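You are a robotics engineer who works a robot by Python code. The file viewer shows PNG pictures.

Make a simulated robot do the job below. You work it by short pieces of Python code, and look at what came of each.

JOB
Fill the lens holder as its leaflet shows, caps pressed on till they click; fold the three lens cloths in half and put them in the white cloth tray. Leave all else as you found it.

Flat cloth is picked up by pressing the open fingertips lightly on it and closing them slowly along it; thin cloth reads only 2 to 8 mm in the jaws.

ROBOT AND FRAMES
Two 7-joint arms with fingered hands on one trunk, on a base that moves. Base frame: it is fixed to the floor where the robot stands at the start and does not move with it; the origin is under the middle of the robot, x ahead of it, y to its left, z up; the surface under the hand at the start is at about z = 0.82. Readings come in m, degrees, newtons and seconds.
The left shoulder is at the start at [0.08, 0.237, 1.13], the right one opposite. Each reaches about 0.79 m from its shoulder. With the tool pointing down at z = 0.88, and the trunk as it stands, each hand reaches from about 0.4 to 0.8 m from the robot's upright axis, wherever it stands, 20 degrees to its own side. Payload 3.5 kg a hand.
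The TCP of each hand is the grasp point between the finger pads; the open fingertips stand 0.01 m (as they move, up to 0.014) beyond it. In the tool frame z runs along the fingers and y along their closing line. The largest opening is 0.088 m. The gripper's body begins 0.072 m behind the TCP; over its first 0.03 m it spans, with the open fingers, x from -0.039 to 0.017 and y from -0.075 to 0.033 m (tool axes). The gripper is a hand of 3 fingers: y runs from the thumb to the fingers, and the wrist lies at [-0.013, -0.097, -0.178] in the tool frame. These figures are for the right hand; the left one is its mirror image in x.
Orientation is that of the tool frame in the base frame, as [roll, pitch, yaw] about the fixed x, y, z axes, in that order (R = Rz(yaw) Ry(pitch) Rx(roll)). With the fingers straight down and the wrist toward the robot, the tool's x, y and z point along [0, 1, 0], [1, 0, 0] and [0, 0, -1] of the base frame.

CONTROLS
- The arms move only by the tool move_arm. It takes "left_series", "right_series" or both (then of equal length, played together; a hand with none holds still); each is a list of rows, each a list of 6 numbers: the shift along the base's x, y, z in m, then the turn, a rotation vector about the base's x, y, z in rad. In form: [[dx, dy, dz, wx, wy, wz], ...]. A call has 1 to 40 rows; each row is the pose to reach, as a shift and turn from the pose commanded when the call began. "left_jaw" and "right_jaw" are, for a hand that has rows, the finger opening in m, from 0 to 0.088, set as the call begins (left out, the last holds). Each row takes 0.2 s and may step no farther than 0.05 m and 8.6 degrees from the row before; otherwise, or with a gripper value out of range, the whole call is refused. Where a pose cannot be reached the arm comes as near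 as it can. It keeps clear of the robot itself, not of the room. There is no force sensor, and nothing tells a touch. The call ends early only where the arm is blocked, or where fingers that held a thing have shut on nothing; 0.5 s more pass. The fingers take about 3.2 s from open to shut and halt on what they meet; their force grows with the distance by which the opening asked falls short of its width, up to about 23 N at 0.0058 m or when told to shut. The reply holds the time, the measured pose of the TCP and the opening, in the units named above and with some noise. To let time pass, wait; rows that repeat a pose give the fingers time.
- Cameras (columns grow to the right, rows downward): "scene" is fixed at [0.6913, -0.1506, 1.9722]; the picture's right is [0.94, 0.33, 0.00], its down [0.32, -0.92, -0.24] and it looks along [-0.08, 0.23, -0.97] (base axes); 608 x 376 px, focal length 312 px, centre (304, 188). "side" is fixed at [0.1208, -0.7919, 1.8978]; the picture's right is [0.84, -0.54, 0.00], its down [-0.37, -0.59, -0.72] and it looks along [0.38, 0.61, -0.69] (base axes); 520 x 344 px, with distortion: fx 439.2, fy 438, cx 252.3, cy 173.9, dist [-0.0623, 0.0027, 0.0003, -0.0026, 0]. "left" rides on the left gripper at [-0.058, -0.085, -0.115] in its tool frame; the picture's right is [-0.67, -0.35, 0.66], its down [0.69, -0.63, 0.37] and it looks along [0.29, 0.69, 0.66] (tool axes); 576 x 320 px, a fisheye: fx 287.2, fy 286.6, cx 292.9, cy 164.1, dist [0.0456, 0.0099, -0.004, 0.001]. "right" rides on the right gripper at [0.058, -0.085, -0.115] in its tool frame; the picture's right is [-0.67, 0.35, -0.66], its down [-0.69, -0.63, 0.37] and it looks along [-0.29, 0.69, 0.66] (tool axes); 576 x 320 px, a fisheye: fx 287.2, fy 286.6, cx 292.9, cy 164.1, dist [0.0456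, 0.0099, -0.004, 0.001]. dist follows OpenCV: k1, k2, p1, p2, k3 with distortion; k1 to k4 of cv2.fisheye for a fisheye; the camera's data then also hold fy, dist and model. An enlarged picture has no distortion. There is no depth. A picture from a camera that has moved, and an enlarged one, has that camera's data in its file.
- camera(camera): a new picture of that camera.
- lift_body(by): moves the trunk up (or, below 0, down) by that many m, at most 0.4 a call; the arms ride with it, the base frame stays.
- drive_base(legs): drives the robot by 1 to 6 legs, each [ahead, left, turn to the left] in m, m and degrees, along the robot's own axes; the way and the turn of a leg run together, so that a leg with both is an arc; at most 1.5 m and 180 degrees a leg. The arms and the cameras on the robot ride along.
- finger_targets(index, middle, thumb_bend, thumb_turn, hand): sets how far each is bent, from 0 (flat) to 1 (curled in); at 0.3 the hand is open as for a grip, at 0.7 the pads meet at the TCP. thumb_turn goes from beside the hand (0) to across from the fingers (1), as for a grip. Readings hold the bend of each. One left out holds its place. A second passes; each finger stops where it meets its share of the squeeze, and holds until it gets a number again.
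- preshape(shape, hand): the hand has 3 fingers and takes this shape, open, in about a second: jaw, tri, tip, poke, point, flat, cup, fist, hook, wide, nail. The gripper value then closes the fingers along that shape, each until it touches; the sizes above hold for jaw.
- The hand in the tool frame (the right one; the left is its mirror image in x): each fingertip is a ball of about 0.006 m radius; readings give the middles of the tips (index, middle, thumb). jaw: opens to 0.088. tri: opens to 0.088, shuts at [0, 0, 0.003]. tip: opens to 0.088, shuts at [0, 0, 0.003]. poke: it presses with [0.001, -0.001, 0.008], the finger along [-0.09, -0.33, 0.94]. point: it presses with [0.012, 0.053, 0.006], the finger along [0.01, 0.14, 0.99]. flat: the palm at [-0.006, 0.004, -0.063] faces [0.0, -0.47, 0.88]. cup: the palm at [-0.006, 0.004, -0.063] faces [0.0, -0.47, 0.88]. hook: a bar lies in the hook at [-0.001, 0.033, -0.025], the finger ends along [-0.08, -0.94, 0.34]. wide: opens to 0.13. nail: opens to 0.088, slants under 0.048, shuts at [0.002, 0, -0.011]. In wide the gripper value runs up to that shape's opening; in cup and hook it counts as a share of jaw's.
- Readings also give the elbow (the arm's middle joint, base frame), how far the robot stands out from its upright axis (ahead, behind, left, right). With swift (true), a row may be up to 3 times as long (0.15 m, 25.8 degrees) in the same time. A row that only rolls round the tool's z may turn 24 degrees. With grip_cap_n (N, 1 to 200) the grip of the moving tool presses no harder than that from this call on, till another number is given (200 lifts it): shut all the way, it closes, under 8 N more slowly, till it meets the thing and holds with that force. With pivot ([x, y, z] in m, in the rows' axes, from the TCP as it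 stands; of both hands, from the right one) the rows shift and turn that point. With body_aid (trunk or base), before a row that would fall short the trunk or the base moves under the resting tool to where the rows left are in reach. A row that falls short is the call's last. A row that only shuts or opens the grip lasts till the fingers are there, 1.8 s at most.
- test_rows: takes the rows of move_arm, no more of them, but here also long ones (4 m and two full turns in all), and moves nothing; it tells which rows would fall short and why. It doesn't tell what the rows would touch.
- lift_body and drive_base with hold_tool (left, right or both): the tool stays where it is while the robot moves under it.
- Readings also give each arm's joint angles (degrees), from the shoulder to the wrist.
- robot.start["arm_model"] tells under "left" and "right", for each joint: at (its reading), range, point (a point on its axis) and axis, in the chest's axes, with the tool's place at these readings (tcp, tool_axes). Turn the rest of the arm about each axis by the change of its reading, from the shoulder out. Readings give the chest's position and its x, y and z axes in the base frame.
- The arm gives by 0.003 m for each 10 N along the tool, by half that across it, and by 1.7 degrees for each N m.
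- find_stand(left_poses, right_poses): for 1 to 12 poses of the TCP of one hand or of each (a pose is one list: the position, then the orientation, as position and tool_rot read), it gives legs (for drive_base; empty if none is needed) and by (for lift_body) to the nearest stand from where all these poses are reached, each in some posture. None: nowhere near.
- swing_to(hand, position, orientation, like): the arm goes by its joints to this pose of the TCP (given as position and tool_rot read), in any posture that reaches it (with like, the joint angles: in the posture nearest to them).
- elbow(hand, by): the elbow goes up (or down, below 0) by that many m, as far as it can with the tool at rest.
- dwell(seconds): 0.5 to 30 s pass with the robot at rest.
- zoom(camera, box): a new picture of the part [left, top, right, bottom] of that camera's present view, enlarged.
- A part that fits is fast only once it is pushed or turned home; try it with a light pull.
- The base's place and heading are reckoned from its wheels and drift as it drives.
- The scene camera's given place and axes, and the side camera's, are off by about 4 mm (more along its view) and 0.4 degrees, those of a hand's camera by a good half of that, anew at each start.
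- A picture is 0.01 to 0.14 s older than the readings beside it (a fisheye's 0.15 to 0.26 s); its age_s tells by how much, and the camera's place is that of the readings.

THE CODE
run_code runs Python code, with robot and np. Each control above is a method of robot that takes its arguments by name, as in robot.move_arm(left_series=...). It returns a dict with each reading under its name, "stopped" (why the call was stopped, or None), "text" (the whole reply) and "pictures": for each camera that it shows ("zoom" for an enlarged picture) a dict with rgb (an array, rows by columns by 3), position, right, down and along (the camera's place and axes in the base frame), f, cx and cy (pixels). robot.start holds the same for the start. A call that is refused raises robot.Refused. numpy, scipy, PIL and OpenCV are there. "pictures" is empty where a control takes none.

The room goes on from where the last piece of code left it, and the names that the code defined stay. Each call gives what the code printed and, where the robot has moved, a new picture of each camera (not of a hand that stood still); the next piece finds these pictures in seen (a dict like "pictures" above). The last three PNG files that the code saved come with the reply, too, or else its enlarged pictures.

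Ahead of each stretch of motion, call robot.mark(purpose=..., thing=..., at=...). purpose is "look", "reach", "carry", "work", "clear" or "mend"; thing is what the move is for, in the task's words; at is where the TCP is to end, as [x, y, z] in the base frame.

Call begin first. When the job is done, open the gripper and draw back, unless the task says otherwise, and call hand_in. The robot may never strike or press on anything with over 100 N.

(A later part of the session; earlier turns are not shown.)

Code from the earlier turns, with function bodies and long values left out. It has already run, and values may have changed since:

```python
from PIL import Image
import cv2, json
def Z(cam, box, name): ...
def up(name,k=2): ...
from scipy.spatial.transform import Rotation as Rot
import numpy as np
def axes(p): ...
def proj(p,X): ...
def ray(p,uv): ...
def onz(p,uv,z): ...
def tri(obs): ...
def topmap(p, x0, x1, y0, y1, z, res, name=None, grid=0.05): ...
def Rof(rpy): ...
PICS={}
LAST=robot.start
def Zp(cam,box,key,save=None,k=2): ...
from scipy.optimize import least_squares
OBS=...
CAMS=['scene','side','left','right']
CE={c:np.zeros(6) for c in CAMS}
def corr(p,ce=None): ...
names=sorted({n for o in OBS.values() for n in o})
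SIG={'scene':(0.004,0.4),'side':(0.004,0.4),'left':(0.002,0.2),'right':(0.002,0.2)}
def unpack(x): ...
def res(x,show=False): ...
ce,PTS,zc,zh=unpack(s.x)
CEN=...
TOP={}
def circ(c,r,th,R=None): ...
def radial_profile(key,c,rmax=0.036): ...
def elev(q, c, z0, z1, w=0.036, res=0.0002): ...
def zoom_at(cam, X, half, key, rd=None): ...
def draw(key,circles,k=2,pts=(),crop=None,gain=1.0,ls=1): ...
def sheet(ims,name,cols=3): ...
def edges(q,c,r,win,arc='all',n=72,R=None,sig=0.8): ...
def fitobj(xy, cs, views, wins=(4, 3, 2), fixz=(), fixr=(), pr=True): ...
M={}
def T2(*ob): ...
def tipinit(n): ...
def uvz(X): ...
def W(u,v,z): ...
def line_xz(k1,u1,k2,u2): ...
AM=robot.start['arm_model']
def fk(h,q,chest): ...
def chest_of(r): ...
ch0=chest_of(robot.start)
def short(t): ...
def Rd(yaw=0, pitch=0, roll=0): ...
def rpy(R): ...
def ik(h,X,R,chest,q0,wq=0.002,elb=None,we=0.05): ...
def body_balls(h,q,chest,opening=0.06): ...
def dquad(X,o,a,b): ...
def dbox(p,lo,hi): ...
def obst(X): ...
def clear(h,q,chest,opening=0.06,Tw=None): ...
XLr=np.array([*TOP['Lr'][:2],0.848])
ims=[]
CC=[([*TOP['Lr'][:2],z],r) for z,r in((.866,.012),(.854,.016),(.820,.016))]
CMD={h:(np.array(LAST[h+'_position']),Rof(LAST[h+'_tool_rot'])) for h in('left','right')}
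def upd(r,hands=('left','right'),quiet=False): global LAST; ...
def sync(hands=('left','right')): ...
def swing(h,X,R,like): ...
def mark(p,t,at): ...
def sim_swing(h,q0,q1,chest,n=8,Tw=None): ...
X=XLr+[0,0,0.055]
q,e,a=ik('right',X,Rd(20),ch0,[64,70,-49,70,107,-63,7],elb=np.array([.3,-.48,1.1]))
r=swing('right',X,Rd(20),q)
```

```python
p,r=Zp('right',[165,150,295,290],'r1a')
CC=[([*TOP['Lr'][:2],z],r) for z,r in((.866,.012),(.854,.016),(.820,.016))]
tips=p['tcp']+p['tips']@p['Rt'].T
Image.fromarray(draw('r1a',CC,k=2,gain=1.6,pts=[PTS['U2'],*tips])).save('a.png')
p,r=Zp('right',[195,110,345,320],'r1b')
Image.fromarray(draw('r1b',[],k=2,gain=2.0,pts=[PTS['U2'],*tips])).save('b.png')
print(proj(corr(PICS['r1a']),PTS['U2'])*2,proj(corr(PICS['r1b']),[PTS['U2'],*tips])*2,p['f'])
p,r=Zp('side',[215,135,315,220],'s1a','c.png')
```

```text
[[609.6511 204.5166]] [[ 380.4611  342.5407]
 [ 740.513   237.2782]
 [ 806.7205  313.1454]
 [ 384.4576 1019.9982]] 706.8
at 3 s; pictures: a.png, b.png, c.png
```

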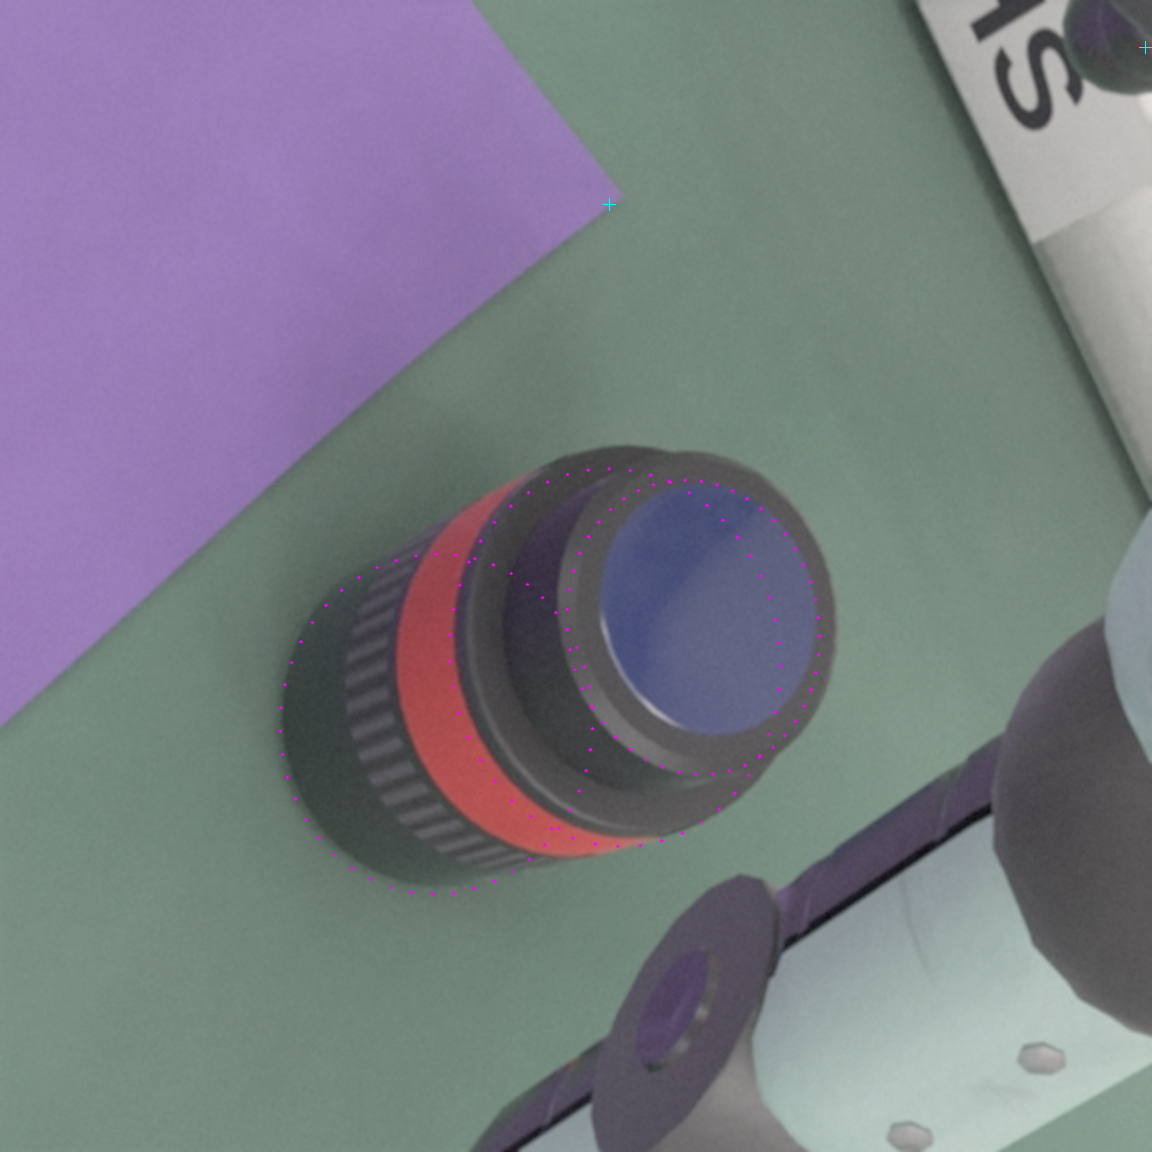

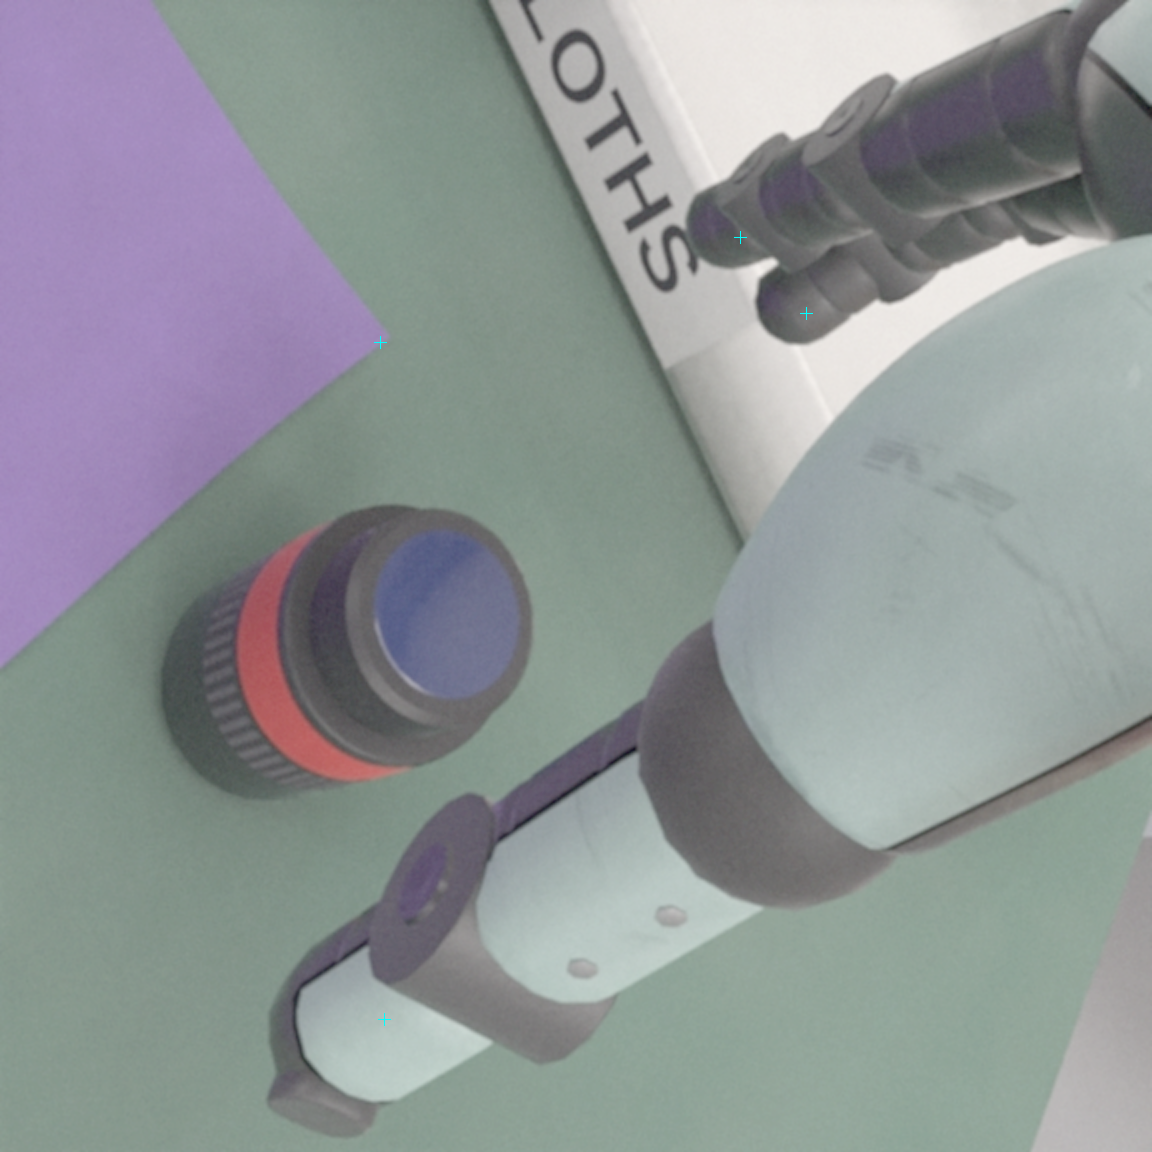

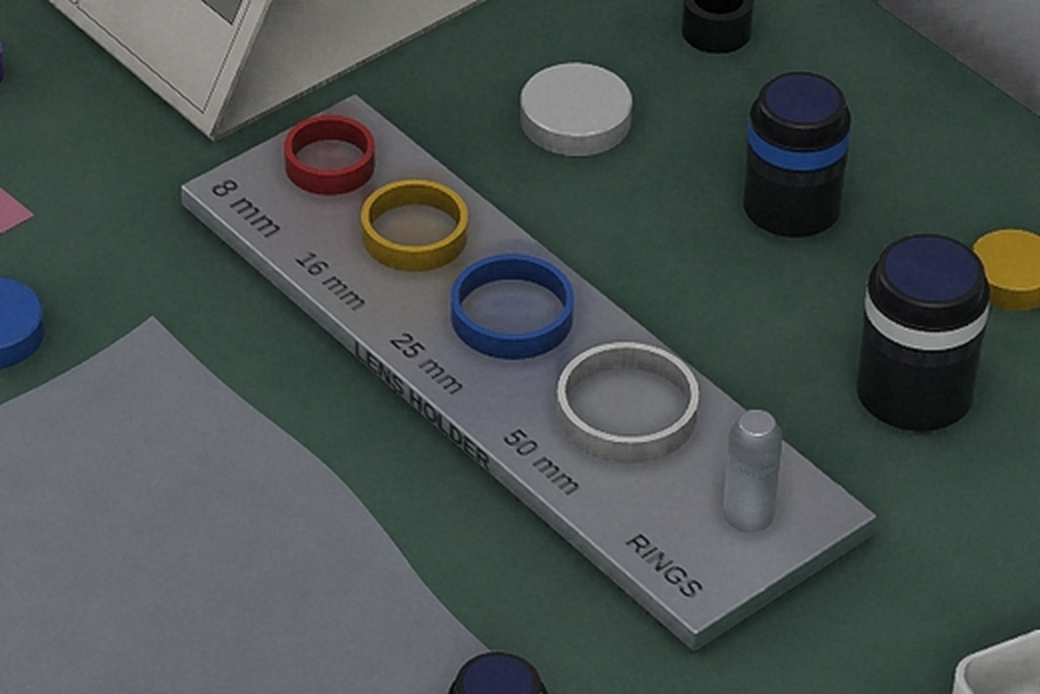

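```python
from scipy.sparse import lil_matrix
PAR={};PRI={}
def par(n,v,sig=None,mean=None):
    if n not in PAR:
        PAR[n]=np.atleast_1d(np.array(v,float))
        if sig is not None: PRI[n]=(np.atleast_1d(np.array(v if mean is None else mean,float)),np.atleast_1d(np.array(sig,float)))
for c in CAMS: par('cam_'+c,CE[c],[SIG[c][0]]*3+[np.radians(SIG[c][1])]*3,np.zeros(6))
par('tipoff',np.zeros(3),0.001)
STAND=0; POSE=1
for k,p in PICS.items():
    p['stand']=0; p['pose']=p['cam']+('1' if k.startswith('r1') else '0')
def rz(a): c,s=np.cos(a),np.sin(a); return np.array([[c,-s,0],[s,c,0],[0,0,1.]])
def corr(p,P=None):
    P=P or PAR; e=P['cam_'+p['cam']]
    if '_A' not in p: p['_A']=axes(p)
    A=p['_A']; F=p.get('Rt',np.eye(3)); w=F@e[3:]; o=np.array(p['position'])+F@e[:3]
    hand=p['cam'] in('left','right')
    if hand and 'pose_'+p.get('pose','') in P: d=P['pose_'+p['pose']]; o=o+d[:3]; w=w+d[3:]
    A=A@Rot.from_rotvec(w).as_matrix().T
    if hand and p.get('stand',0):
        s=P['stand_%d'%p['stand']]; R=rz(s[2]); c0=SC[p['stand']]; o=R@(o-c0)+c0+[s[0],s[1],0]; A=A@R.T
    q=dict(p); q['position']=o; q['right'],q['down'],q['along']=A; q['_B']=A
    return q
def axes(p):
    if '_B' in p: return p['_B']
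    M_=np.array([p['right'],p['down'],p['along']],float); U_,_,Vt=np.linalg.svd(M_); return U_@Vt
SC={0:np.zeros(3)}
def o2w(X,st=None):
    st=STAND if st is None else st
    if not st: return np.array(X,float)
    s=PAR['stand_%d'%st]; return rz(s[2])@(np.array(X)-SC[st])+SC[st]+[s[0],s[1],0]
def w2o(X,st=None):
    st=STAND if st is None else st
    if not st: return np.array(X,float)
    s=PAR['stand_%d'%st]; return rz(-s[2])@(np.array(X)-SC[st]-[s[0],s[1],0])+SC[st]
_Zp0=Zp
def Zp(cam,box,key,save=None,k=2):
    p,r=_Zp0(cam,box,key,save,k); p['stand']=STAND; p['pose']=cam+str(LAST['time']); return p,r
def zoom_at(cam,X,half,key):
    base=dict(robot.camera(camera=cam)['pictures'][cam]); base['cam']=cam; base['stand']=STAND
    if cam in('left','right'): base['Rt']=Rof(LAST[cam+'_tool_rot'])
    q=corr(base); X=np.array(X,float)
    pts=X+half*np.array([[1,0,0],[-1,0,0],[0,1,0],[0,-1,0],[0,0,1],[0,0,-1]]); uv=proj(q,pts); c=proj(q,X)[0]
    h=np.abs(uv-c).max(); H,W_=base['rgb'].shape[:2]
    box=[max(0,c[0]-h),max(0,c[1]-h),min(W_,c[0]+h),min(H,c[1]+h)]
    if box[2]-box[0]<8 or box[3]-box[1]<8: print('out of view',cam,key,c); return None
    return Zp(cam,box,key)[0]
TERMS={}   # name -> (param names, function)
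def deps(key):
    p=PICS[key]; d=['cam_'+p['cam']]
    if p['cam'] in('left','right'):
        par('pose_'+p['pose'],np.zeros(6),[0.0004]*3+[np.radians(0.07)]*3); d.append('pose_'+p['pose'])
        if p['stand']: d.append('stand_%d'%p['stand'])
    return d
def add_pt(key,n,uv,sig=0.6):
    uv=np.array(uv,float)
    TERMS[('pt',key,n)]=(deps(key)+['p_'+n],lambda P:(proj(corr(PICS[key],P),P['p_'+n])[0]-uv)/sig)
def add_tip(key,i,uv,sig=1.5):
    p=PICS[key]; m=np.array([1 if p['cam']=='right' else -1,1,1]); uv=np.array(uv,float)
    def f(P):
        q=corr(dict(p,stand=0,pose='none'),P); return (proj(q,p['tcp']+p['Rt']@(p['tips'][i]+m*P['tipoff']))[0]-uv)/sig
    TERMS[('tip',key,i)]=(['cam_'+p['cam'],'tipoff'],f)
def add_circ(key,obj,cn,arc='all',win=2.5,n=48):
    q=corr(PICS[key]); z,r=PAR['c_'+cn]; xy=PAR['o_'+obj]
    th,uv,nn=edges(q,[xy[0],xy[1],z],r,win,arc,n=n)
    if len(th)<4: return 0
    def f(P):
        z,r=P['c_'+cn]; xy=P['o_'+obj]; return ((proj(corr(PICS[key],P),circ([xy[0],xy[1],z],r,th))-uv)*nn).sum(1)/1.0
    TERMS[('circ',key,obj,cn)]=(deps(key)+['o_'+obj,'c_'+cn],f); return len(th)
def solve(free=None,iters=6,show=False):
    ks=[k for k in PAR if free is None or k in free]; off={};n=0
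    for k in ks: off[k]=n; n+=len(PAR[k])
    for it in range(iters):
        H=np.eye(n)*1e-3; g=np.zeros(n)
        for k in ks:
            if k in PRI:
                m,s=PRI[k]; w=np.broadcast_to(1/s**2,PAR[k].shape); i=np.arange(off[k],off[k]+len(PAR[k])); H[i,i]+=w; g[i]+=w*(PAR[k]-m)
        for tn,(d,f) in TERMS.items():
            d=[k for k in d if k in off]
            if not d: continue
            r=np.atleast_1d(f(PAR)); J=[];idx=[]
            for k in d:
                for j in range(len(PAR[k])):
                    PAR[k][j]+=1e-6; J.append((f(PAR)-r)/1e-6); PAR[k][j]-=1e-6; idx.append(off[k]+j)
            J=np.array(J).reshape(len(idx),-1).T; w=1/(1+(r/1.5)**2) if it>1 else 1/np.sqrt(1+(r/1.5)**2); idx=np.array(idx)
            H[np.ix_(idx,idx)]+=J.T@(J*w[:,None]); g[idx]+=J.T@(w*r)
        dx=-np.linalg.solve(H,g)
        for k in ks: PAR[k]+=dx[off[k]:off[k]+len(PAR[k])]
    C=np.sqrt(np.diag(np.linalg.inv(H))); return {k:C[off[k]:off[k]+len(PAR[k])] for k in ks}
def report(filt=''):
    for tn,(d,f) in TERMS.items():
        if filt in str(tn):
            r=f(PAR); print(tn,len(np.atleast_1d(r)),'med %.2f mean %.2f'%(np.median(np.abs(r)),np.median(r)) if tn[0]=='circ' else np.round(r,1))
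for n in names: par('p_'+n,PTS[n])
par('zc',0.8203);par('zh',0.8321)
for n in names:
    if n[0] in 'GUK': TERMS[('z',n)]=(['p_'+n,'zc'],lambda P,n=n:(P['p_'+n][2]-P['zc'])/0.0003)
    if n[0]=='H': TERMS[('z',n)]=(['p_'+n,'zh'],lambda P,n=n:(P['p_'+n][2]-P['zh'])/0.0002)
for k,o in OBS.items():
    for n,uv in o.items(): add_pt(k,n,np.array(uv)/2)
add_pt('r1a','U2',(623/2,196/2),1.0); add_pt('s0t','U2',(317/2,510/2)); add_pt('s0t','U1',(30/2,247/2))
for n,uv in dict(H1=(693,634),H2=(876,516),H3=(355,95),H4=(181,186),G4=(152,316),K1=(33,215),PT=(757,423)).items(): add_pt('s1a',n,np.array(uv)/2)
add_tip('r1b',0,(728/2,225/2));add_tip('r1b',1,(800/2,302/2));add_tip('l0c',0,(485/2,245/2));add_tip('l0c',1,(436/2,296/2))
DL=dict(r=.032,y=.038,b=.044,w=.050); HL=dict(r=.048,y=.056,b=.064,w=.072)
for c in 'rybw':
    par('o_S'+c,M['S'+c][0]); par('c_So'+c,[0.8445,DL[c]/2+.0042],[.002,.001]); par('c_Si'+c,[0.8445,DL[c]/2+.0012],[.002,.001])
    par('o_L'+c,TOP['L'+c][:2]); par('c_Bt'+c,[0.819+HL[c]-.0135,DL[c]/2+.0002],[.002,.0002]); par('c_Bb'+c,[0.819+HL[c]-.0238,DL[c]/2+.0002],[.002,.0002]); par('c_Lg'+c,[0.819+HL[c],DL[c]/2-.006],[.002,.001])
    par('o_C'+c,M['C'+c][0]); par('c_Ct'+c,[0.831,DL[c]/2+.0004],[.001,.0005])
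    TERMS[('zs',c)]=(['c_So'+c,'c_Si'+c,'c_Sor'],lambda P,c=c:np.array([P['c_So'+c][0]-P['c_Si'+c][0],P['c_So'+c][0]-P['c_Sor'][0]])/0.00005)
for c,h in dict(k=.02,p=.015,o=.01).items():
    par('o_R'+c,M['R'+c][0]); par('c_Ro'+c,[.819+h,.0165],[.002,.0003]); par('c_Ri'+c,[.819+h,.0115],[.002,.0003])
solve(free=[k for k in PAR if k[:2] not in('o_','c_')],iters=4)
def add_all(win):
    for c in 'rybw':
        for k in [k for k in CEN['S'+c] if k[0] in 'lr']+['s1a','eS'+c]:
            for cn in('So','Si'): add_circ(k,'S'+c,cn+c,win=min(win,2) if k[0]!='e' else 4)
        for k in list(CEN['L'+c])+['eL'+c]+(['r1a','eLr_c'] if c=='r' else []):
            add_circ(k,'L'+c,'Lg'+c,win=win*(3 if k=='r1a' else 1))
            if k[0]!='c' and k!='eLr_c':
                for cn in('Bt','Bb'): add_circ(k,'L'+c,cn+c,(-65,65),win=win*(3 if k=='r1a' else 1))
        for k in CEN.get('C'+c,['c0r']): add_circ(k,'C'+c,'Ct'+c,win=win)
    for c in 'kpo':
        for k in CEN['R'+c]:
            for cn in('Ro','Ri'): add_circ(k,'R'+c,cn+c,win=win)
import time; t0=time.time()
add_all(3.5); solve(iters=4); add_all(2); sd=solve(iters=5); print(time.time()-t0)
for k in PAR:
    if k[:2]!='p_': print(k,PAR[k]*(1000 if k[:3] in('cam','pos','tip') else 1),np.round(sd[k]*1000,2))
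report('tip');report('r1')
```

```text
1.780918836593628
cam_scene [ 5.6855  6.594  -2.9482  6.3611  6.987   0.4334] [1.96 1.38 1.63 1.19 1.72 1.42]
cam_side [ 2.2149 -2.8694  0.7883 -0.8533  1.8842  2.6294] [1.77 1.47 1.74 0.72 0.99 1.42]
cam_left [-1.9284 -1.8925 -3.4863 -1.109  -7.0198 -1.2845] [0.6  1.01 0.67 1.43 1.33 1.73]
cam_right [-3.3119  3.4507  3.3469 -2.3317 -4.6646  1.4344] [0.5  0.95 0.58 1.42 1.23 1.74]
tipoff [ 0.3696 -0.2729  0.4079] [0.56 0.84 0.78]
zc [0.8206] [0.48]
zh [0.8329] [0.42]
pose_right0 [ 0.3419 -0.2932  0.1412 -0.8104 -0.7186  0.1823] [0.33 0.35 0.34 1.09 1.06 1.13]
pose_left0 [-0.0274  0.0403  0.2544 -0.6563 -0.3383  0.2756] [0.38 0.39 0.37 1.15 1.12 1.16]
pose_right1 [-0.3935  0.2156 -0.456   0.2172  0.8795 -0.1769] [0.35 0.36 0.35 1.15 1.14 1.2 ]
o_Sr [0.7256 0.2405] [1.11 0.66]
c_Sor [0.8443 0.0193] [0.32 0.06]
c_Sir [0.8443 0.0182] [0.33 0.05]
o_Lr [ 0.6366 -0.3989] [1.01 0.61]
c_Btr [0.8536 0.0165] [0.54 0.11]
c_Bbr [0.8428 0.0164] [0.53 0.11]
c_Lgr [0.8658 0.0102] [0.46 0.03]
o_Cr [0.9272 0.579 ] [1.55 1.44]
c_Ctr [0.831  0.0162] [1.   0.16]
o_Sy [0.7331 0.1807] [1.07 0.59]
c_Soy [0.8443 0.0222] [0.32 0.06]
c_Siy [0.8443 0.0211] [0.33 0.05]
o_Ly [ 0.6067 -0.0823] [0.95 0.41]
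c_Bty [0.8631 0.0193] [0.53 0.16]
c_Bby [0.8501 0.019 ] [0.42 0.14]
c_Lgy [0.8758 0.0138] [0.36 0.05]
o_Cy [0.9497 0.0279] [1.14 0.69]
c_Cty [0.8314 0.0193] [0.41 0.1 ]
o_Sb [0.7413 0.1152] [1.04 0.53]
c_Sob [0.8444 0.0252] [0.32 0.06]
c_Sib [0.8444 0.0241] [0.33 0.06]
o_Lb [0.8958 0.1197] [1.12 0.66]
c_Btb [0.8709 0.0224] [0.39 0.18]
c_Bbb [0.8591 0.0221] [0.41 0.18]
c_Lgb [0.8819 0.0175] [0.36 0.07]
o_Cb [0.5548 0.2372] [1.11 0.64]
c_Ctb [0.8312 0.0223] [0.44 0.09]
o_Sw [0.752  0.0412] [1.01 0.49]
c_Sow [0.8443 0.0293] [0.32 0.06]
c_Siw [0.8444 0.0261] [0.32 0.06]
o_Lw [ 0.8716 -0.0021] [1.05 0.58]
c_Btw [0.8783 0.0254] [0.41 0.18]
c_Bbw [0.8667 0.0252] [0.39 0.17]
c_Lgw [0.8899 0.0201] [0.35 0.07]
o_Cw [0.8474 0.2195] [1.17 0.72]
c_Ctw [0.8313 0.0256] [0.38 0.09]
o_Rk [0.9396 0.2369] [1.23 0.81]
c_Rok [0.8386 0.0165] [0.41 0.09]
c_Rik [0.8389 0.0114] [0.41 0.08]
o_Rp [0.6256 0.3985] [1.24 0.89]
c_Rop [0.8362 0.0153] [0.56 0.15]
c_Rip [0.8336 0.0115] [0.54 0.12]
o_Ro [ 0.4692 -0.0883] [0.97 0.45]
c_Roo [0.8279 0.0168] [0.49 0.05]
c_Rio [0.829  0.0115] [0.46 0.05]
('tip', 'r1b', 0) 2 [ 1.3 -0.1]
('tip', 'r1b', 1) 2 [-0.1  0. ]
('tip', 'l0c', 0) 2 [ 0.2 -0.1]
('tip', 'l0c', 1) 2 [0.5 0.1]
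('pt', 'r1a', 'U2') 2 [0.8 0.5]
('tip', 'r1b', 0) 2 [ 1.3 -0.1]
('tip', 'r1b', 1) 2 [-0.1  0. ]
('circ', 'r1a', 'Lr', 'Lgr') 48 med 0.15 mean -0.01
('circ', 'r1a', 'Lr', 'Btr') 17 med 0.11 mean 0.11
('circ', 'r1a', 'Lr', 'Bbr') 17 med 0.24 mean 0.01
at 3 s; pictures: none, as the robot has not moved
```

```python
for k in list(TERMS):
    if k[0]=='circ' and k[2][0] in 'SR': del TERMS[k]
for c in 'rybw':
    for cn,r in(('So',.0042),('Si',.0012)):
        PAR['c_'+cn+c][1]=DL[c]/2+r; PRI['c_'+cn+c]=(np.array([.8445,DL[c]/2+r]),np.array([.002,.0002]))
PAR['c_Rop'][:]=[.834,.0165]; PAR['c_Roo'][:]=[.829,.0165]
def add_sock(k,c,win=2,obj=None):
    return add_circ(k,obj or 'S'+c,'So'+c,(95,265),win),add_circ(k,obj or 'S'+c,'Si'+c,(-85,85),win)
for it in range(2):
    for c in 'rybw':
        for k in [k for k in CEN['S'+c] if k[0] in 'lr']+['s1a','eS'+c]: add_sock(k,c,2.5 if k[0]!='e' else 4)
    for c in 'kpo':
        for k in CEN['R'+c]: add_circ(k,'R'+c,'Ro'+c,(95,265),2); add_circ(k,'R'+c,'Ri'+c,'all',2)
    sd=solve(iters=5)
for k in PAR:
    if k[:2] in('o_','ca','zc','zh') or k[:3] in('c_S','c_R'): print(k,PAR[k],end='; ')
from scipy.spatial.transform import Slerp
def plan(h,wps,v=0.04,w=7.0,vend=0.008,blend=0.04,start=None,acc=0.012):
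    # wps: [(pos,R or None)]; corners are rounded; returns absolute poses, one a row
    X0,R0=start or CMD[h]; Xs=[np.array(X0)]; Rs=[R0]
    for X,R in wps: Xs.append(np.array(X,float)); Rs.append(Rs[-1] if R is None else R)
    n=len(Xs); sl=Slerp(np.arange(n),Rot.from_matrix(Rs)); L=[np.linalg.norm(Xs[i+1]-Xs[i]) for i in range(n-1)]
    t=np.linspace(0,n-1,200*(n-1)+1); Pp=np.stack([np.interp(t,np.arange(n),np.array(Xs)[:,j]) for j in range(3)],1)
    for i in range(1,n-1):
        b=min(blend,L[i-1]*.5,L[i]*.5)
        if b<1e-5: continue
        ta,tb=i-b/L[i-1],i+b/L[i]; m=(t>=ta)&(t<=tb); A=Xs[i]+(Xs[i-1]-Xs[i])*b/L[i-1]; B=Xs[i]+(Xs[i+1]-Xs[i])*b/L[i]
        s=np.where(t[m]<i,(t[m]-ta)/(i-ta)*.5,.5+(t[m]-i)/(tb-i)*.5)[:,None]; Pp[m]=(1-s)**2*A+2*s*(1-s)*Xs[i]+s**2*B
    RR=sl(t); ds=np.maximum(np.linalg.norm(np.diff(Pp,axis=0),axis=1),np.degrees((RR[1:]*RR[:-1].inv()).magnitude())*v/w)+1e-9
    S=np.r_[0,np.cumsum(ds)]; Sm=(S[1:]+S[:-1])/2; vv=np.minimum(v,np.minimum(np.sqrt((min(v,.012))**2+2*acc*Sm),np.sqrt(min(v,vend)**2+2*acc*.6*(S[-1]-Sm))))
    T=np.r_[0,np.cumsum(ds/vv)]; N=max(1,int(np.ceil(T[-1]))); tt=np.interp(np.linspace(0,T[-1],N+1)[1:],T,t)
    return [(np.array([np.interp(a,t,Pp[:,j]) for j in range(3)]),sl(min(a,n-1)).as_matrix()) for a in tt]
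def rows_of(h,poses):
    X0,R0=CMD[h]; return [[float(a) for a in np.r_[X-X0,Rot.from_matrix(R@R0.T).as_rotvec()]] for X,R in poses]
def run(ps,jaw={},quiet=False,**kw):
    n=max(len(p) for p in ps.values()); a={}
    for h,p in ps.items():
        p=p+[p[-1]]*(n-len(p)); a[h+'_series']=rows_of(h,p)
        if jaw.get(h) is not None: a[h+'_jaw']=float(jaw[h])
    r=robot.move_arm(**a,**kw)
    for h,p in ps.items(): CMD[h]=p[-1]
    upd(r,tuple(ps),quiet)
    if r['stopped']: print(r['text'][:600]); sync(tuple(ps)); raise RuntimeError('stopped')
    return r
def go(h,wps,jaw=None,cap=None,hold=0,quiet=False,**kw):
    p=plan(h,wps,**kw); p+=[p[-1]]*hold
    return run({h:p},{h:jaw},quiet,**({'grip_cap_n':cap} if cap else {}))
def grip(h,jaw,cap=None,n=1,quiet=False): return run({h:[CMD[h]]*n},{h:jaw},quiet,**({'grip_cap_n':cap} if cap else {}))
def tcp_for(h,C,R):
    return w2o(C)-R@np.array([-0.0015 if h=='right' else 0.0015,0,0])
X=tcp_for('right',[*PAR['o_Lr'],0.850],Rd(20))
mark('reach','red lens',X)
go('right',[(X,Rd(20))],jaw=0.05,v=0.012,vend=0.005)
grip('right',0.0,cap=15)
print(LAST['right_fingertips'],LAST['right_bend'])
```

```text
cam_scene [ 0.0052  0.0072 -0.0024  0.0057  0.0066  0.0005]; cam_side [ 0.0037 -0.003   0.0009 -0.0006  0.003   0.0026]; cam_left [-0.0014 -0.0019 -0.0032 -0.0015 -0.007  -0.0001]; cam_right [-0.0036  0.0035  0.0033 -0.0021 -0.0046  0.0013]; zc [0.8208]; zh [0.8328]; o_Sr [0.7248 0.2401]; c_Sor [0.8442 0.0201]; c_Sir [0.8441 0.0175]; o_Lr [ 0.6365 -0.3991]; o_Cr [0.927 0.579]; o_Sy [0.7326 0.1802]; c_Soy [0.8442 0.0226]; c_Siy [0.8442 0.0207]; o_Ly [ 0.6069 -0.0824]; o_Cy [0.9497 0.0277]; o_Sb [0.7407 0.1147]; c_Sob [0.8442 0.0256]; c_Sib [0.8442 0.0236]; o_Lb [0.896  0.1195]; o_Cb [0.5548 0.2372]; o_Sw [0.7522 0.0403]; c_Sow [0.845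  0.0292]; c_Siw [0.845  0.0262]; o_Lw [ 0.8718 -0.0023]; o_Cw [0.8475 0.2194]; o_Rk [0.9396 0.2366]; c_Rok [0.8386 0.0165]; c_Rik [0.8389 0.0114]; o_Rp [0.6257 0.3975]; c_Rop [0.8345 0.0165]; c_Rip [0.8346 0.0115]; o_Ro [ 0.4693 -0.0888]; c_Roo [0.8299 0.0166]; c_Rio [0.83   0.0116]; right t 4.5 pos [ 0.6356 -0.3975  0.8499] off mm [-0.4  0.2 -0.1] deg [0.1 0.1 0.2] open 0.0497 elbow [0.263, -0.471, 1.074] q [ 60.  68. -53.  68. 104. -53.   2.]
chest [0.0242, -0.0007, 1.1253] [-0.0018, -0.0038, 0.1]
right t 6.2 pos [ 0.6356 -0.3978  0.8499] off mm [-0.4 -0.1 -0.1] deg [0.1 0.1 0.2] open 0.0241 elbow [0.263, -0.471, 1.074] q [ 60.  68. -53.  68. 104. -53.   2.]
chest [0.0243, -0.0008, 1.1253] [-0.0018, -0.0038, 0.1]
[[0.0054, 0.0158, 0.0032], [-0.0098, 0.0164, 0.0028], [-0.0001, -0.0205, 0.0019]] [0.61, 0.6, 0.57, 1.0]
at 6 s; pictures: scene, right, side
```

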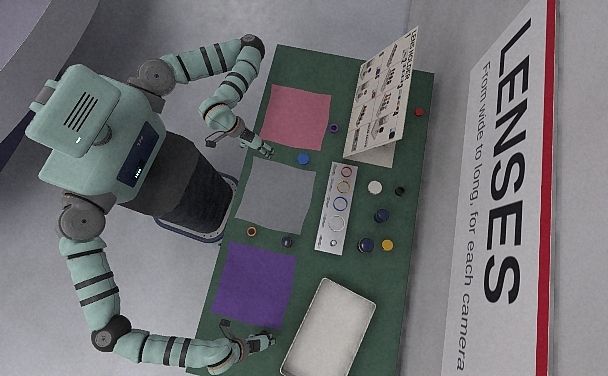

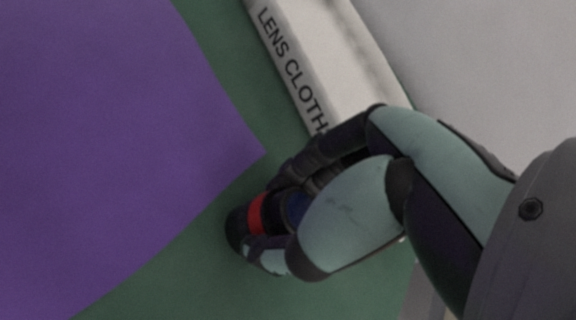

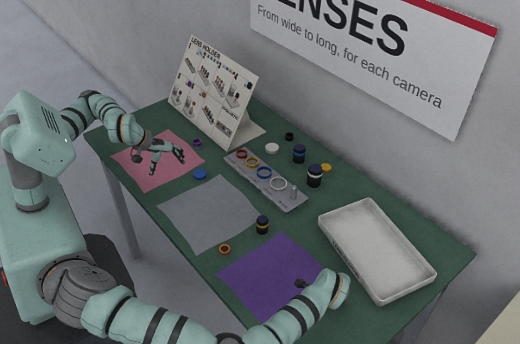

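```python
p,r=Zp('right',[205,160,335,290],'r2a')
CC=[([*PAR['o_Lr'],z],r) for z,r in(PAR['c_Btr'],PAR['c_Bbr'],(.820,.016),PAR['c_Lgr'])]
tips=p['tcp']+p['tips']@p['Rt'].T
Image.fromarray(draw('r2a',CC,k=2,gain=2,pts=[*tips])).save('a.png')
zoom_at('scene',[*PAR['o_Lr'],.85],0.05,'t1');zoom_at('side',[*PAR['o_Lr'],.85],0.05,'t2');zoom_at('left',[*PAR['o_Lr'],.85],0.05,'t3')
sheet([draw(k,CC,k=1,gain=2,pts=tips) for k in('t1','t2','t3') if k in PICS],'b.png')
```

```text
out of view left t3 [537.6412 -99.579 ]
at 6 s; pictures: a.png, b.png
```

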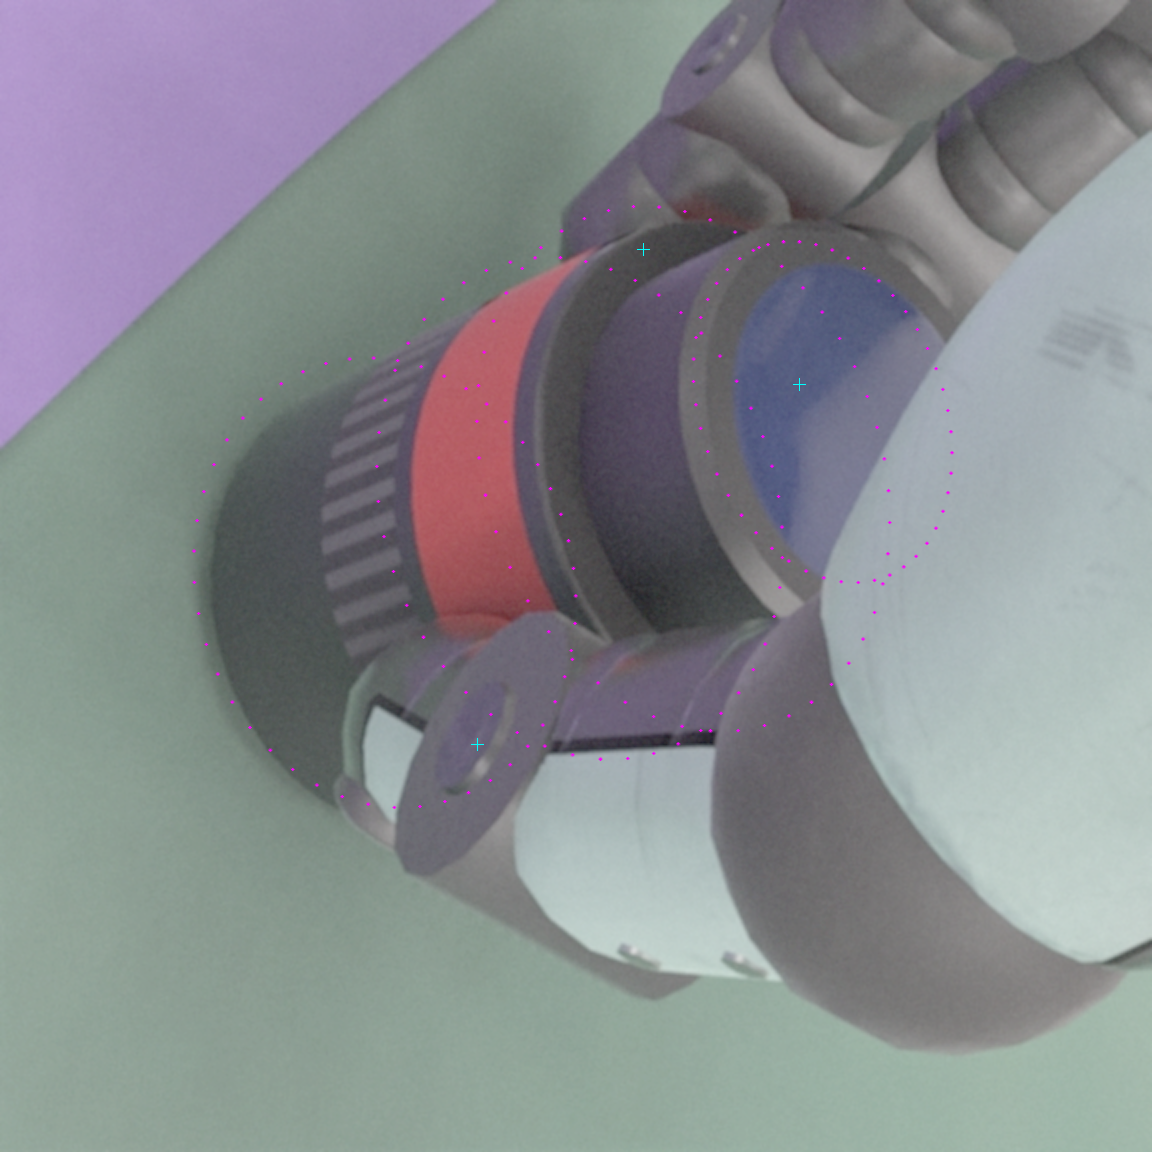

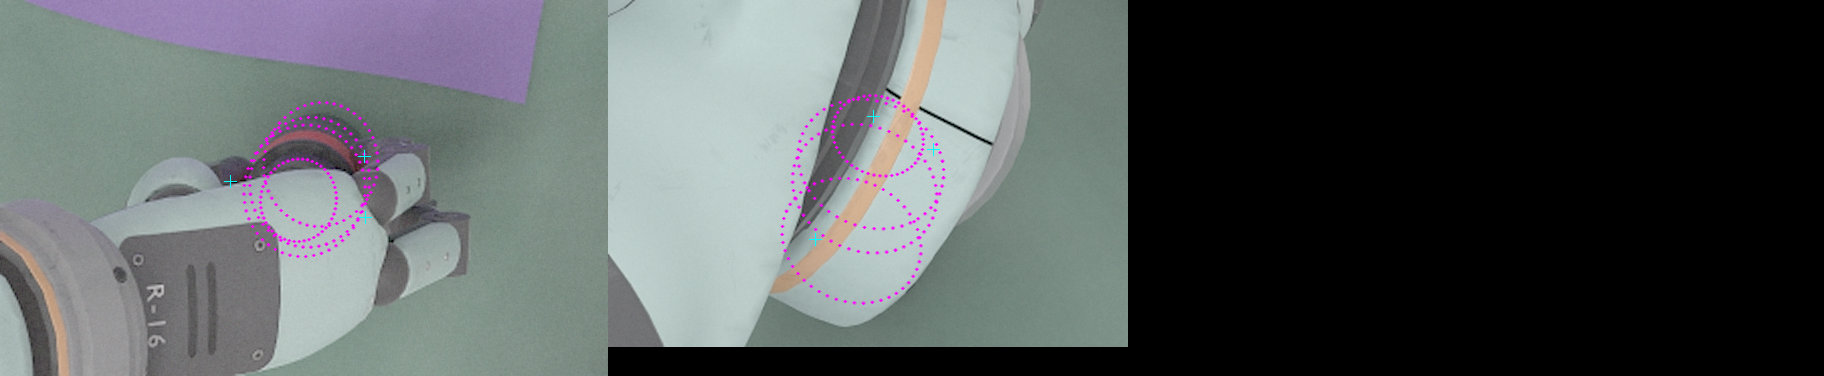

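```python
Xg=CMD['right'][0].copy(); GR={'right':dict(c='r',zb=Xg[2]-0.8195)}
pr=plan('right',[(Xg+[0,0,0.03],None),(Xg+[0,0.03,0.095],Rd(30))],v=0.025)
pl=plan('left',[([0.47,0.40,0.97],Rd(-35))],v=0.035)
print(len(pr),len(pl)); print(robot.test_rows(left_series=rows_of('left',pl))['text'])
mark('carry','red lens',[*PAR['o_Sr'],0.863])
run({'right':pr,'left':pl})
r=robot.lift_body(by=-0.19,hold_tool='both'); upd(r); print(r['text'])
```

```text
6 10
every row is in reach
left fingertips at the last pose, as now bent (base frame): [[0.506, 0.367, 0.97], [0.515, 0.378, 0.969], [0.428, 0.428, 0.971]]
right t 9.3 pos [ 0.636  -0.3676  0.9451] off mm [0.  0.1 0.1] deg [-0.   0.1 -0.1] open 0.0234 elbow [0.271, -0.47, 1.113] q [ 69.  70. -50.  71. 114. -68.   0.]
left t 9.3 pos [0.4692 0.3991 0.9715] off mm [-0.8 -0.9  1.5] deg [-0.2 -0.1  0. ] open 0.0878 elbow [0.152, 0.504, 0.999] q [  22.   63.   17.  107.  115. -108.   18.]
chest [0.0238, 0.0001, 1.126] [-0.0018, -0.0038, 0.1]
left t 12.8 pos [0.4682 0.3988 0.9733] off mm [-1.8 -1.2  3.3] deg [-0.3 -0.2  0. ] open 0.0878 elbow [0.218, 0.532, 0.933] q [  26.   98.   55.  100.  158. -126.   41.]
right t 12.8 pos [ 0.635  -0.368   0.9465] off mm [-1.  -0.3  1.5] deg [-0.  0.  0.] open 0.0234 elbow [0.32, -0.49, 0.97] q [ 107.   92.  -42.   82.  136. -104.   26.]
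chest [0.1203, 0.0001, 0.9021] [-0.0018, -0.0038, 0.1]
time: 12.8
left_position: [0.4682, 0.3988, 0.9733]
left_tool_rot: [179.7, 0.1, 55.0]
left_opening: 0.0878
left_shape: jaw
left_bend: [0.3, 0.3, 0.3, 0.97]
left_fingertips: [[-0.0047, 0.049, 0.0021], [0.0096, 0.05, 0.0033], [-0.0004, -0.0489, 0.0015]]
left_joint angles: [26.0, 97.7, 55.1, 100.0, 157.9, -125.9, 40.7]
left_elbow: [0.218, 0.532, 0.933]
right_position: [0.635, -0.368, 0.9465]
right_tool_rot: [-180.0, 0.0, 120.0]
right_opening: 0.0234
right_shape: jaw
right_bend: [0.61, 0.6, 0.57, 1.0]
right_fingertips: [[0.0054, 0.0158, 0.0032], [-0.0089, 0.0172, 0.0032], [-0.0001, -0.0205, 0.0019]]
right_joint angles: [107.4, 91.7, -41.9, 82.5, 135.5, -103.6, 25.7]
right_elbow: [0.32, -0.49, 0.97]
trunk travel left (down, up): [-0.014, 0.441]
robot x, y, heading: [-0.0018, -0.0038, 0.1]
stands out: [0.69, 0.25, 0.59, 0.55]
chest position: [0.1203, 0.0001, 0.9021]
chest axes: [[0.8731, -0.0001, -0.4876], [0.0, 1.0, -0.0001], [0.4876, 0.0001, 0.8731]]
at 13 s; pictures: scene, right, left, side
```

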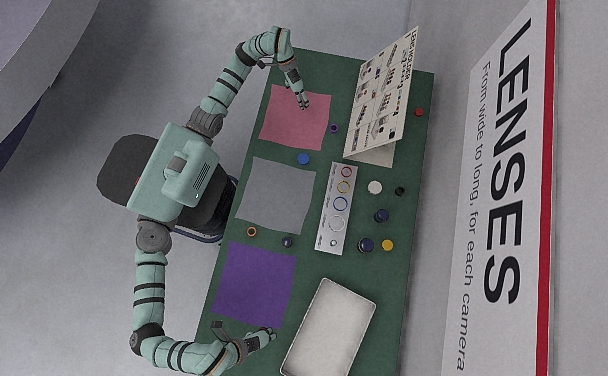

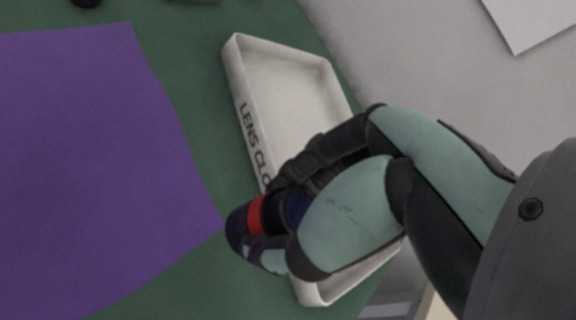

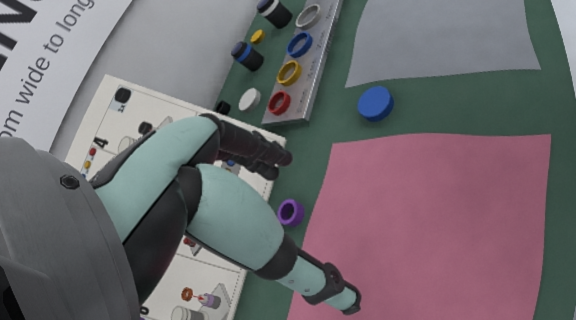

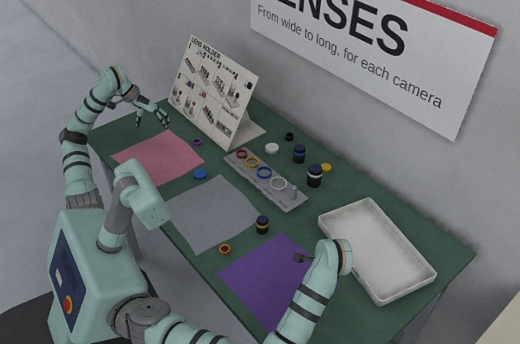

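```python
sync()
ch=chest_of(LAST)
for h in('left','right'): print(h,fk(h,LAST[h+'_joint angles'],ch)[2])
p,r=Zp('scene',[110,90,270,270],'c1body','a.png')
p,r=Zp('side',[20,150,260,344],'s1body','b.png')
p,r=Zp('left',[220,0,410,150],'l1a','c.png')
p,r=Zp('left',[250,40,570,320],'l1b'); p,r=Zp('right',[60,0,300,240],'r3a')
for k in('l1a','l1b','r3a'):
    q=corr(PICS[k]); print(k,{n:np.round(proj(q,PAR['p_'+n])[0]*2).tolist() for n in names if 0<proj(q,PAR['p_'+n])[0].min() and proj(q,PAR['p_'+n])[0].max()<576})
```

```text
left [[0.1521 0.1722 0.8854]
 [0.1606 0.239  0.8829]
 [0.1729 0.328  0.8916]
 [0.2193 0.5312 0.9343]
 [0.2792 0.5283 1.0092]
 [0.3917 0.4644 1.1542]
 [0.419  0.4452 1.1106]]
right [[ 0.1519 -0.1738  0.8851]
 [ 0.1806 -0.2336  0.8975]
 [ 0.2165 -0.3146  0.9148]
 [ 0.3215 -0.4911  0.9703]
 [ 0.4015 -0.4896  1.0231]
 [ 0.5533 -0.4282  1.128 ]
 [ 0.5821 -0.4117  1.0841]]
l1a {'G4': [710.0, 709.0], 'H2': [527.0, 112.0], 'H3': [260.0, 907.0], 'H4': [486.0, 874.0], 'K1': [639.0, 1010.0], 'PT': [494.0, 2.0]}
l1b {'G3': [900.0, 203.0], 'G4': [239.0, 318.0], 'H2': [156.0, 46.0], 'H3': [34.0, 409.0], 'H4': [137.0, 394.0], 'K1': [207.0, 455.0], 'K2': [84.0, 963.0], 'K4': [919.0, 410.0]}
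r3a {'H1': [607.0, 111.0], 'H2': [860.0, 167.0], 'U1': [453.0, 220.0], 'U2': [891.0, 1025.0]}
at 13 s; pictures: a.png, b.png, c.png
```

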